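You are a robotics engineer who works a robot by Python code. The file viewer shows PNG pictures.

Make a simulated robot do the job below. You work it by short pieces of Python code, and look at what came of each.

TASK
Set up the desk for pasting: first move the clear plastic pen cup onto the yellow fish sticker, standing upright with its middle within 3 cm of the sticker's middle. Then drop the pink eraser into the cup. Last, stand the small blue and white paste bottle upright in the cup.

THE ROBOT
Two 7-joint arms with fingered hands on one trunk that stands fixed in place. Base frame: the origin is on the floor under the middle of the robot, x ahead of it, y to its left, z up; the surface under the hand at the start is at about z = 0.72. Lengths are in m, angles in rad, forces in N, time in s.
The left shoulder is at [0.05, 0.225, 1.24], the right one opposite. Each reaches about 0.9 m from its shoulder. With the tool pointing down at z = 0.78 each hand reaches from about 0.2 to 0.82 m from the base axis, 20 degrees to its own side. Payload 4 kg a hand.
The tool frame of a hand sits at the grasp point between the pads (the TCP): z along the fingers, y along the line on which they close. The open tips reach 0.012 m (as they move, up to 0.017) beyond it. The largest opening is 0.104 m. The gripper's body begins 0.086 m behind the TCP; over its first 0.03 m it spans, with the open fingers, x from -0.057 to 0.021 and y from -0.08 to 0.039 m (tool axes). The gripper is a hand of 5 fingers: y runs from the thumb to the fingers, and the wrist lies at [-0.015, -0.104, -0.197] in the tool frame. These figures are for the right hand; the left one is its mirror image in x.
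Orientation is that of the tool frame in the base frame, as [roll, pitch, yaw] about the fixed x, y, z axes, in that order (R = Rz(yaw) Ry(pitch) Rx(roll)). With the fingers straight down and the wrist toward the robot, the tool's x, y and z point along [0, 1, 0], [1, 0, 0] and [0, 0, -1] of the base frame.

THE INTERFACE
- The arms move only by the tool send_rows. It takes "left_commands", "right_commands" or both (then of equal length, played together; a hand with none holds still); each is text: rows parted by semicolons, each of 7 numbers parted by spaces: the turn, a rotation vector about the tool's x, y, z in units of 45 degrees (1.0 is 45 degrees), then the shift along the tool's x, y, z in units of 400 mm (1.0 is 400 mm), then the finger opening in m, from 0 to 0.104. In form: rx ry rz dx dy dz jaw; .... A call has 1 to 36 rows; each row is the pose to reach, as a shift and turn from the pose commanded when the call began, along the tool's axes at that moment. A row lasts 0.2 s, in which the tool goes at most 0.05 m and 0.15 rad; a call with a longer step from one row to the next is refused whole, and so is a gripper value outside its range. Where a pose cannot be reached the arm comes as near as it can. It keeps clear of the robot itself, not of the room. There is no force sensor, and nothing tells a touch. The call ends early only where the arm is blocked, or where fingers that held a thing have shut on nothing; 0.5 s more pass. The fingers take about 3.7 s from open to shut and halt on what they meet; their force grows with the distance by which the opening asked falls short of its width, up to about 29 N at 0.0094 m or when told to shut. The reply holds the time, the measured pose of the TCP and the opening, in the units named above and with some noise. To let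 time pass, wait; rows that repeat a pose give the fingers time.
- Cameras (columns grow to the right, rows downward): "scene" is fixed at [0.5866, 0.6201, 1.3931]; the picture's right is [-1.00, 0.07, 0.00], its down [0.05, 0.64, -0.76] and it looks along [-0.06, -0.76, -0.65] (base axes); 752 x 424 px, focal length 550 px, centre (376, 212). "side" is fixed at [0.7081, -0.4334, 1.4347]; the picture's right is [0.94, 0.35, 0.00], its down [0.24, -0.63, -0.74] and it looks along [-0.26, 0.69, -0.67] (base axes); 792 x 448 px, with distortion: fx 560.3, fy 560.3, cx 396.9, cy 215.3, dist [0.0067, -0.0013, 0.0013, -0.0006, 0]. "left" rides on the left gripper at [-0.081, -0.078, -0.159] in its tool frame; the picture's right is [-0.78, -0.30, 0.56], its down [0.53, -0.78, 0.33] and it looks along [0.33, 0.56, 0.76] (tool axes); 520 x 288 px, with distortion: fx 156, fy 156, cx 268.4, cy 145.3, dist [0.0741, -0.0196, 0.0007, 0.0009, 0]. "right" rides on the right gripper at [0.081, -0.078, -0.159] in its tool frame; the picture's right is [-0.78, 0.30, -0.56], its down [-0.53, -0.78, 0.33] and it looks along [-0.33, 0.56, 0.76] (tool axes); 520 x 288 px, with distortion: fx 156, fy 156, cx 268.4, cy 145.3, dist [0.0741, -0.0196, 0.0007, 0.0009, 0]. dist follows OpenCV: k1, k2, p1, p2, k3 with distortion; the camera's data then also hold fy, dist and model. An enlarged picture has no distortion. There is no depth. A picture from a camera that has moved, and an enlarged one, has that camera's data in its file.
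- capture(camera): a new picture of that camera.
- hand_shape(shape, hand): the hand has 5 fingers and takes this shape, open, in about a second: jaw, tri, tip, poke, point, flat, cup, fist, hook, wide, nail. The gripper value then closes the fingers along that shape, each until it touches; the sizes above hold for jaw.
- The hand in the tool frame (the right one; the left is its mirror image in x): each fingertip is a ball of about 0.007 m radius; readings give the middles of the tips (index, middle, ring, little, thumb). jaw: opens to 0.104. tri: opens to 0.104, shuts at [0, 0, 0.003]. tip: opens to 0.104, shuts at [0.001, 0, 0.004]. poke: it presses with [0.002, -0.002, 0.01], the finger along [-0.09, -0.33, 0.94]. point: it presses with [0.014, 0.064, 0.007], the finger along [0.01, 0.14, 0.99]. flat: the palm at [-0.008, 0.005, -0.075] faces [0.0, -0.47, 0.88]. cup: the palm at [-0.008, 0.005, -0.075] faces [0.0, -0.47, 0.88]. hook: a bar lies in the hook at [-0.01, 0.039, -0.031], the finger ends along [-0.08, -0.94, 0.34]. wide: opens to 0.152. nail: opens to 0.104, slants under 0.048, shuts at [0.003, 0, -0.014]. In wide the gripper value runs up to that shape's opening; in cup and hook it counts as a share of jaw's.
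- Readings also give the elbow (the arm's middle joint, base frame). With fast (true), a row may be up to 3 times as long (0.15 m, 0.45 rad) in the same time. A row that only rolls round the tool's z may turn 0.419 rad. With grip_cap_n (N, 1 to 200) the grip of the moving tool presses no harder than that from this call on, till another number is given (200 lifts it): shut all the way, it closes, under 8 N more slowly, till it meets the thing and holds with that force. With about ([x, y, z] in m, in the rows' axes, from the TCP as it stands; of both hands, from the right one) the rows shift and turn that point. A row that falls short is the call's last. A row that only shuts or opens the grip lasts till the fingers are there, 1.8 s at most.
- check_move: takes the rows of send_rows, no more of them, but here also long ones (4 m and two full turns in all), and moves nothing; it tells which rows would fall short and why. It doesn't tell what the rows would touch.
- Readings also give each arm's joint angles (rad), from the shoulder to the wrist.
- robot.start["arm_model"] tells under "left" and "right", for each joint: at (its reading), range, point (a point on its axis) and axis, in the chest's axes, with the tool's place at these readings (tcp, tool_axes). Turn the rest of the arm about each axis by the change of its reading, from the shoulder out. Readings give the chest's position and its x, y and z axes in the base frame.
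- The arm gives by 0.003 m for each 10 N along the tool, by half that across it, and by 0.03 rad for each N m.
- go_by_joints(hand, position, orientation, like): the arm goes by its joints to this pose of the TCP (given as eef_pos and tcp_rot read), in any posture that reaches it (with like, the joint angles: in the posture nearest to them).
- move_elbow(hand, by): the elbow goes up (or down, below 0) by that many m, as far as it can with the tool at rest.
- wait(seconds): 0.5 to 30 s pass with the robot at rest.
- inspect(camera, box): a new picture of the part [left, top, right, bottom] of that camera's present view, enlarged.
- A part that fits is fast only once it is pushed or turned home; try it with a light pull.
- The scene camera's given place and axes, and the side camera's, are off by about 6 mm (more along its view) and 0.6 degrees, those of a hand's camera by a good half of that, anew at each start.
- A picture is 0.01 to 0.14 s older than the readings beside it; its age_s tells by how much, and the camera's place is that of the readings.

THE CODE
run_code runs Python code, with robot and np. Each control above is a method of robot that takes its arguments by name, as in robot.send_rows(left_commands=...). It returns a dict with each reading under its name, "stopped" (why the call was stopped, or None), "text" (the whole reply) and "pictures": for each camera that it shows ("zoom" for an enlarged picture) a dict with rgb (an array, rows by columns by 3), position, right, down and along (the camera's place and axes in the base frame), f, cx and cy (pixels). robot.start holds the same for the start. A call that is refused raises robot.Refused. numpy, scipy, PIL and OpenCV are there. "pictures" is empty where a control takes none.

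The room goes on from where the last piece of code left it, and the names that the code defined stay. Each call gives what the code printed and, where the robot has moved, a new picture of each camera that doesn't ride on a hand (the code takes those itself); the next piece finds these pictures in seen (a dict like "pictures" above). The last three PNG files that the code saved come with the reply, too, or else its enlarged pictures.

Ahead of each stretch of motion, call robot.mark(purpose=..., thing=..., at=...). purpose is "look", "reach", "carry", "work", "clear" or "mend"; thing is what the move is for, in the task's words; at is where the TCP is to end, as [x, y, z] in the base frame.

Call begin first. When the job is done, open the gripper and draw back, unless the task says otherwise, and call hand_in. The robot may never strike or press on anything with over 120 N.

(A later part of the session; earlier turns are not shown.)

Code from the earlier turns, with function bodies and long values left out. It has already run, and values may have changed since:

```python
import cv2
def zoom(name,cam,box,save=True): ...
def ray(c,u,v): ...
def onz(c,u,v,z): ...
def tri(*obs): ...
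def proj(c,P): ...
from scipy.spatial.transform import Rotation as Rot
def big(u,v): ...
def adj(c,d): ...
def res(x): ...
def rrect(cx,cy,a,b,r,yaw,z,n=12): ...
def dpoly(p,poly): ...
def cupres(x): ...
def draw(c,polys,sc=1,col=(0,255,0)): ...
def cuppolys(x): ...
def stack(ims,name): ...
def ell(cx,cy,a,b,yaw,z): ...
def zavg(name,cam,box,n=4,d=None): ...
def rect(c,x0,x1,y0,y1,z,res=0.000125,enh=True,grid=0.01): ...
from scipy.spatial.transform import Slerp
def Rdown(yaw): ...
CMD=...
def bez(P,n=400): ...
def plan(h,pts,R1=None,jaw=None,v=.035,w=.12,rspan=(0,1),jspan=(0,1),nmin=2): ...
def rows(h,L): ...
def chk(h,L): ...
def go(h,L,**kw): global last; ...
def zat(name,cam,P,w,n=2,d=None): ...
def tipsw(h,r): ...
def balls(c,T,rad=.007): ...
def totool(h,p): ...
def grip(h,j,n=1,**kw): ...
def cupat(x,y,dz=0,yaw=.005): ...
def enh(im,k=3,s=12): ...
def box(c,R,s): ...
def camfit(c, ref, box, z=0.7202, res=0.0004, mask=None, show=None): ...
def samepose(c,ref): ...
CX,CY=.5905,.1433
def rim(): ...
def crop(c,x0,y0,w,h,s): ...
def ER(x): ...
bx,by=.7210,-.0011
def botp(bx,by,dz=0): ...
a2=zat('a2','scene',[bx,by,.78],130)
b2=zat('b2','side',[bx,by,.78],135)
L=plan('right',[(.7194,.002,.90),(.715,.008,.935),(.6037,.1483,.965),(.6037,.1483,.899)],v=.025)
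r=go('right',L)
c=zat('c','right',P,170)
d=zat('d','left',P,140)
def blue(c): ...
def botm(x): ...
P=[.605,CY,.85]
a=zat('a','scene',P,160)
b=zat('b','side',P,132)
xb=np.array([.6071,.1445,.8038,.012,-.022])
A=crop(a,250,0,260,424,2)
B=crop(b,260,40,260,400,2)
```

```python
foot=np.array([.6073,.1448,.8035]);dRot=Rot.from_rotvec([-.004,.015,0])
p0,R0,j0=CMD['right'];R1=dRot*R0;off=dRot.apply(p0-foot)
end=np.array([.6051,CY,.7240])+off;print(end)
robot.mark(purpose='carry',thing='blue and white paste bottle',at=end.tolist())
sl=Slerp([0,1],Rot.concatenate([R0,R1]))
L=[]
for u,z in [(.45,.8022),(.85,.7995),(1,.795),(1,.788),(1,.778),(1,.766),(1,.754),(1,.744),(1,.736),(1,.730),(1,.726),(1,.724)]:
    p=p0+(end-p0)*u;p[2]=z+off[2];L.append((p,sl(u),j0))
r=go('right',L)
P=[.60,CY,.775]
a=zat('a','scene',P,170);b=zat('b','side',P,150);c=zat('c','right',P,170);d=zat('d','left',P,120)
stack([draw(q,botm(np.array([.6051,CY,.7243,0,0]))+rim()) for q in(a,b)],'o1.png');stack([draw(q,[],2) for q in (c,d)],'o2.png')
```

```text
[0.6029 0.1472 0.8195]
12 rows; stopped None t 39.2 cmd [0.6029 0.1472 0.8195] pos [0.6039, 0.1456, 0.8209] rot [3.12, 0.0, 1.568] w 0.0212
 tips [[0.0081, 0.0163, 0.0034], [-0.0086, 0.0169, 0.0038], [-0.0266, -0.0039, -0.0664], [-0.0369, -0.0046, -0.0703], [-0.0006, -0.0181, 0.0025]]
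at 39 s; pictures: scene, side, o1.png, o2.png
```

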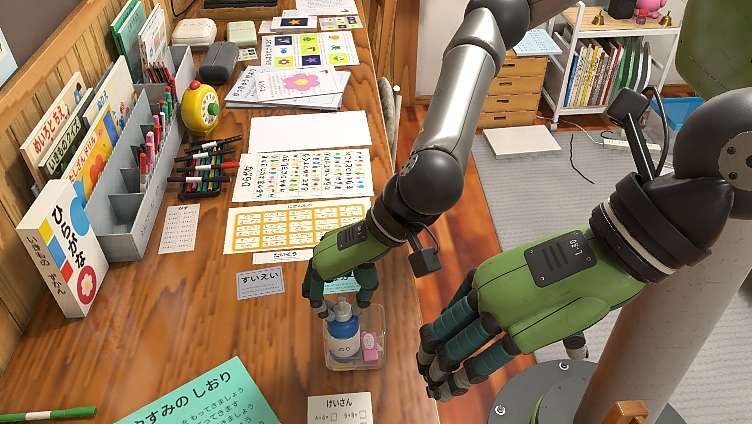

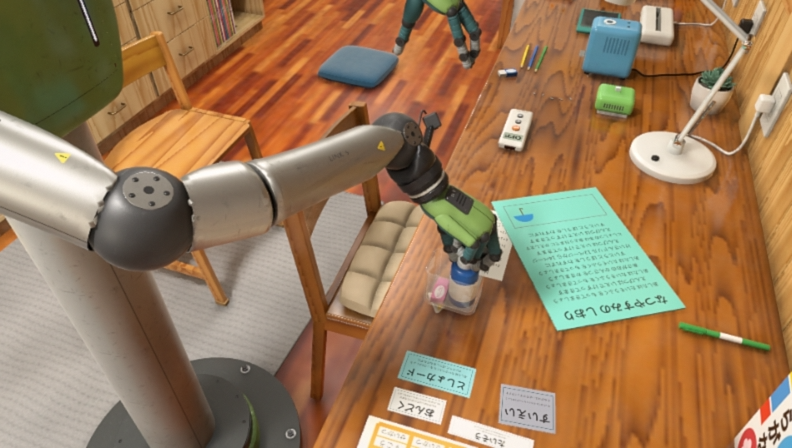

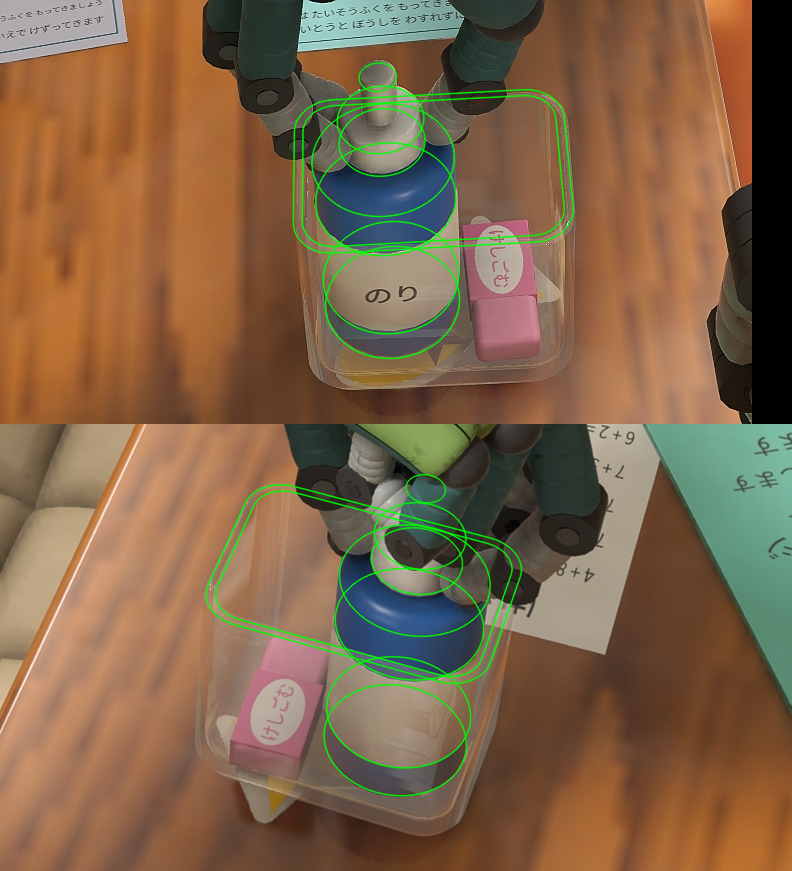

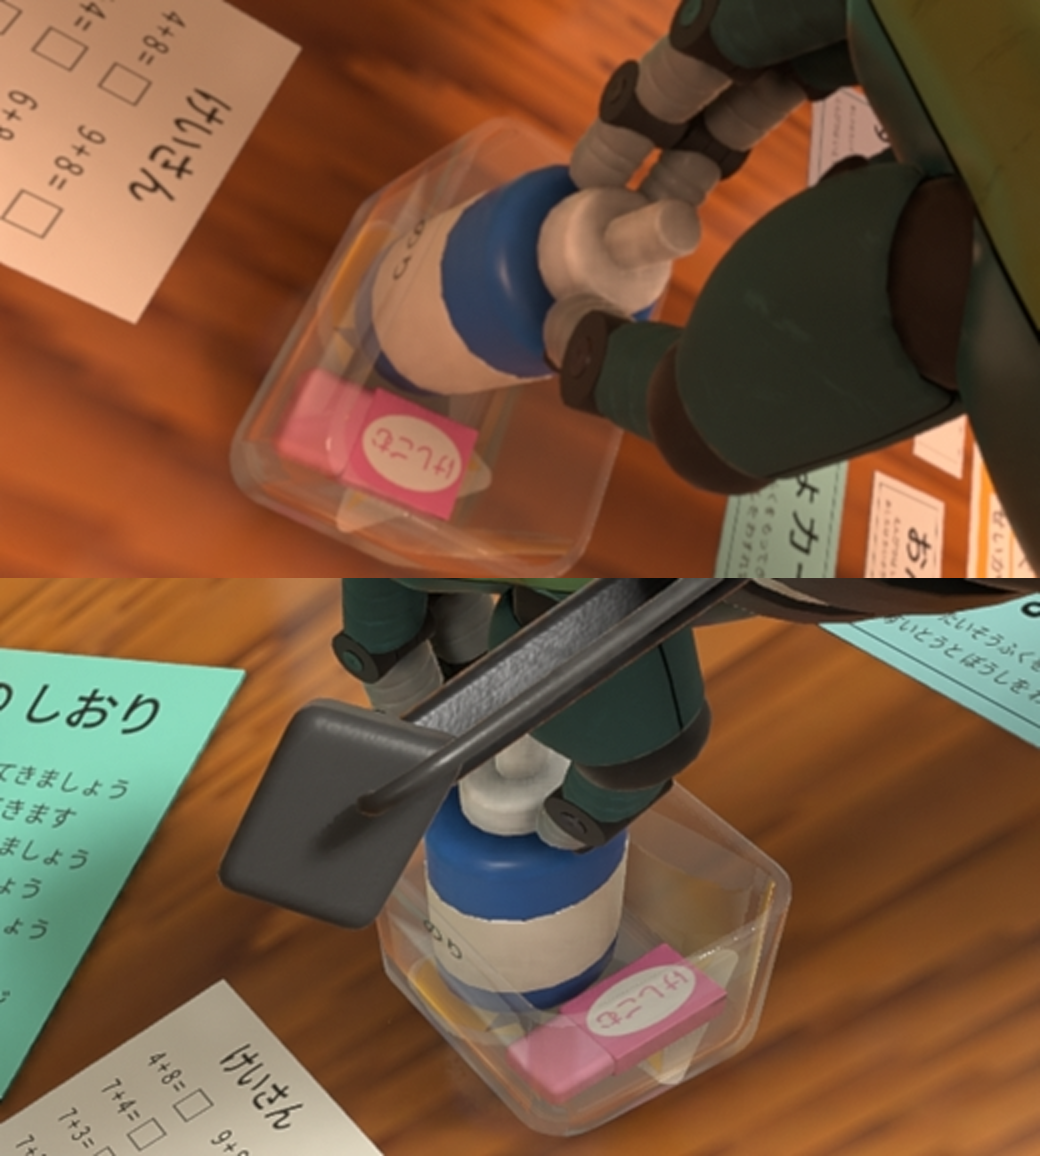

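```python
robot.mark(purpose='clear',thing='blue and white paste bottle',at=[.52,-.10,.99])
r=grip('right',.044)
p=CMD['right'][0]
r=go('right',plan('right',[p+[0,0,.09],(.595,.125,.97),(.52,-.10,.99)],jaw=.104,v=.035,jspan=(.1,1)))
a=zat('a','scene',P,170);b=zat('b','side',P,150);d=zat('d','left',P,110)
stack([draw(q,botm(np.array([.6051,CY,.7243,0,0]))[::6]+rim()[:1]) for q in(a,b)],'o1.png');stack([draw(d,[],2)],'o2.png')
```

```text
1 rows; stopped None t 40.9 cmd [0.6029 0.1472 0.8195] pos [0.6038, 0.1456, 0.8214] rot [3.12, 0.0, 1.568] w 0.044
 tips [[0.0096, 0.0293, 0.0046], [-0.0085, 0.0288, 0.0037], [-0.0252, -0.0057, -0.0561], [-0.0371, -0.0081, -0.0623], [-0.0001, -0.0284, 0.0024]]
15 rows; stopped None t 44.3 cmd [ 0.52 -0.1   0.99] pos [0.519, -0.0994, 0.9911] rot [3.12, 0.0, 1.568] w 0.1018
 tips [[0.009, 0.0587, 0.003], [-0.0088, 0.0582, 0.0048], [-0.0252, -0.0068, -0.0559], [-0.0365, -0.0084, -0.0617], [0.0003, -0.0603, 0.0017]]
at 44 s; pictures: scene, side, o1.png, o2.png
```

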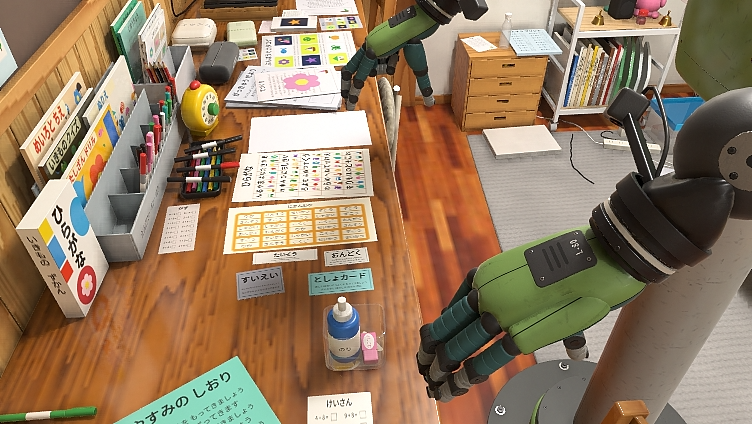

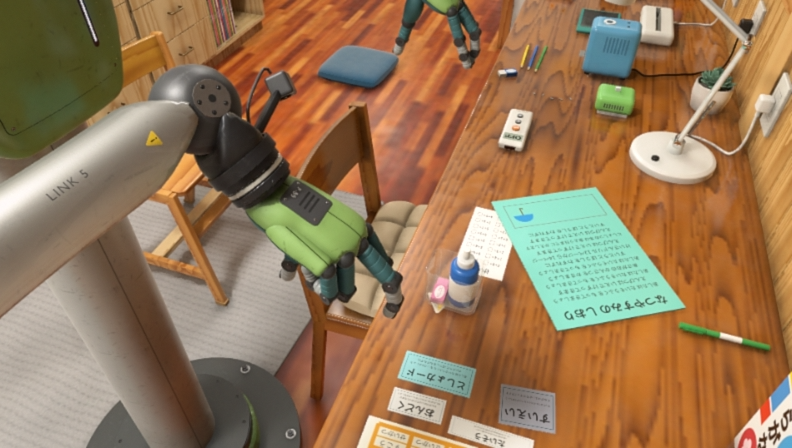

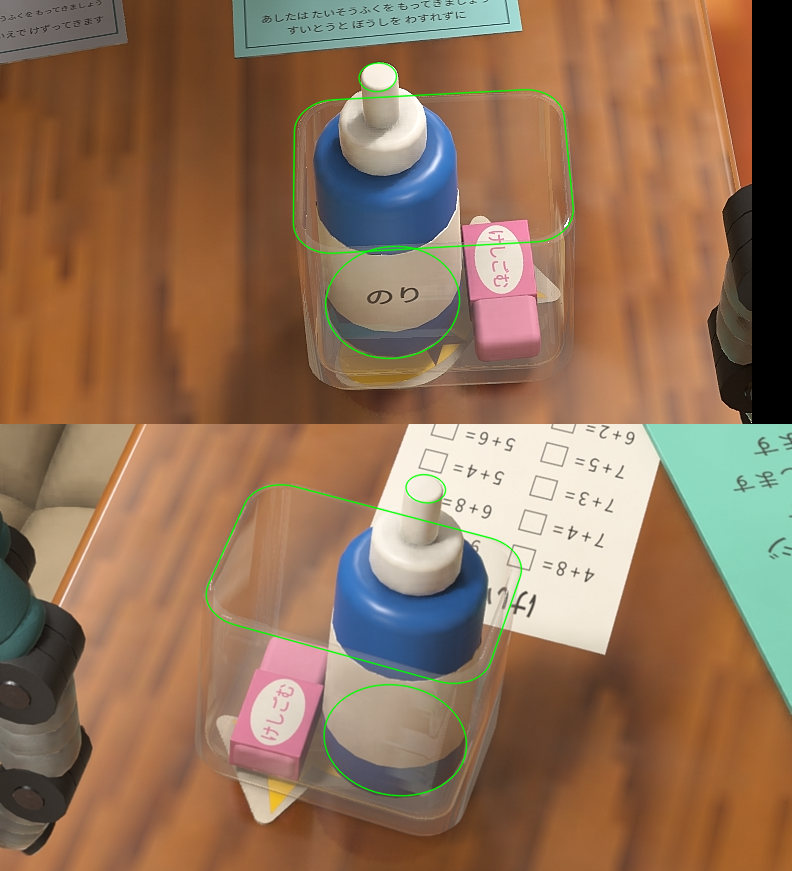

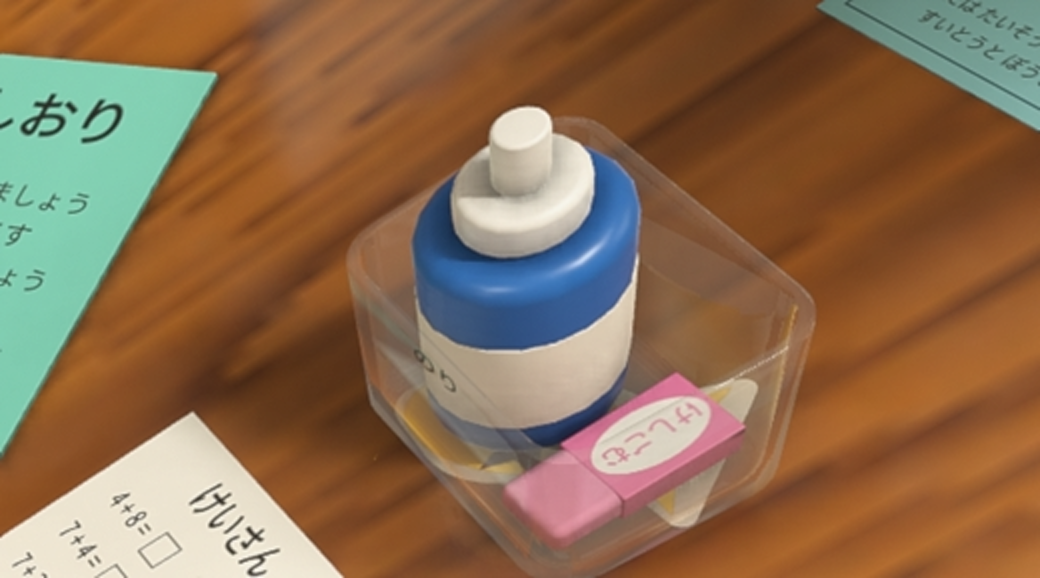

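Request:
hand_in()

```text
Handed in.
```

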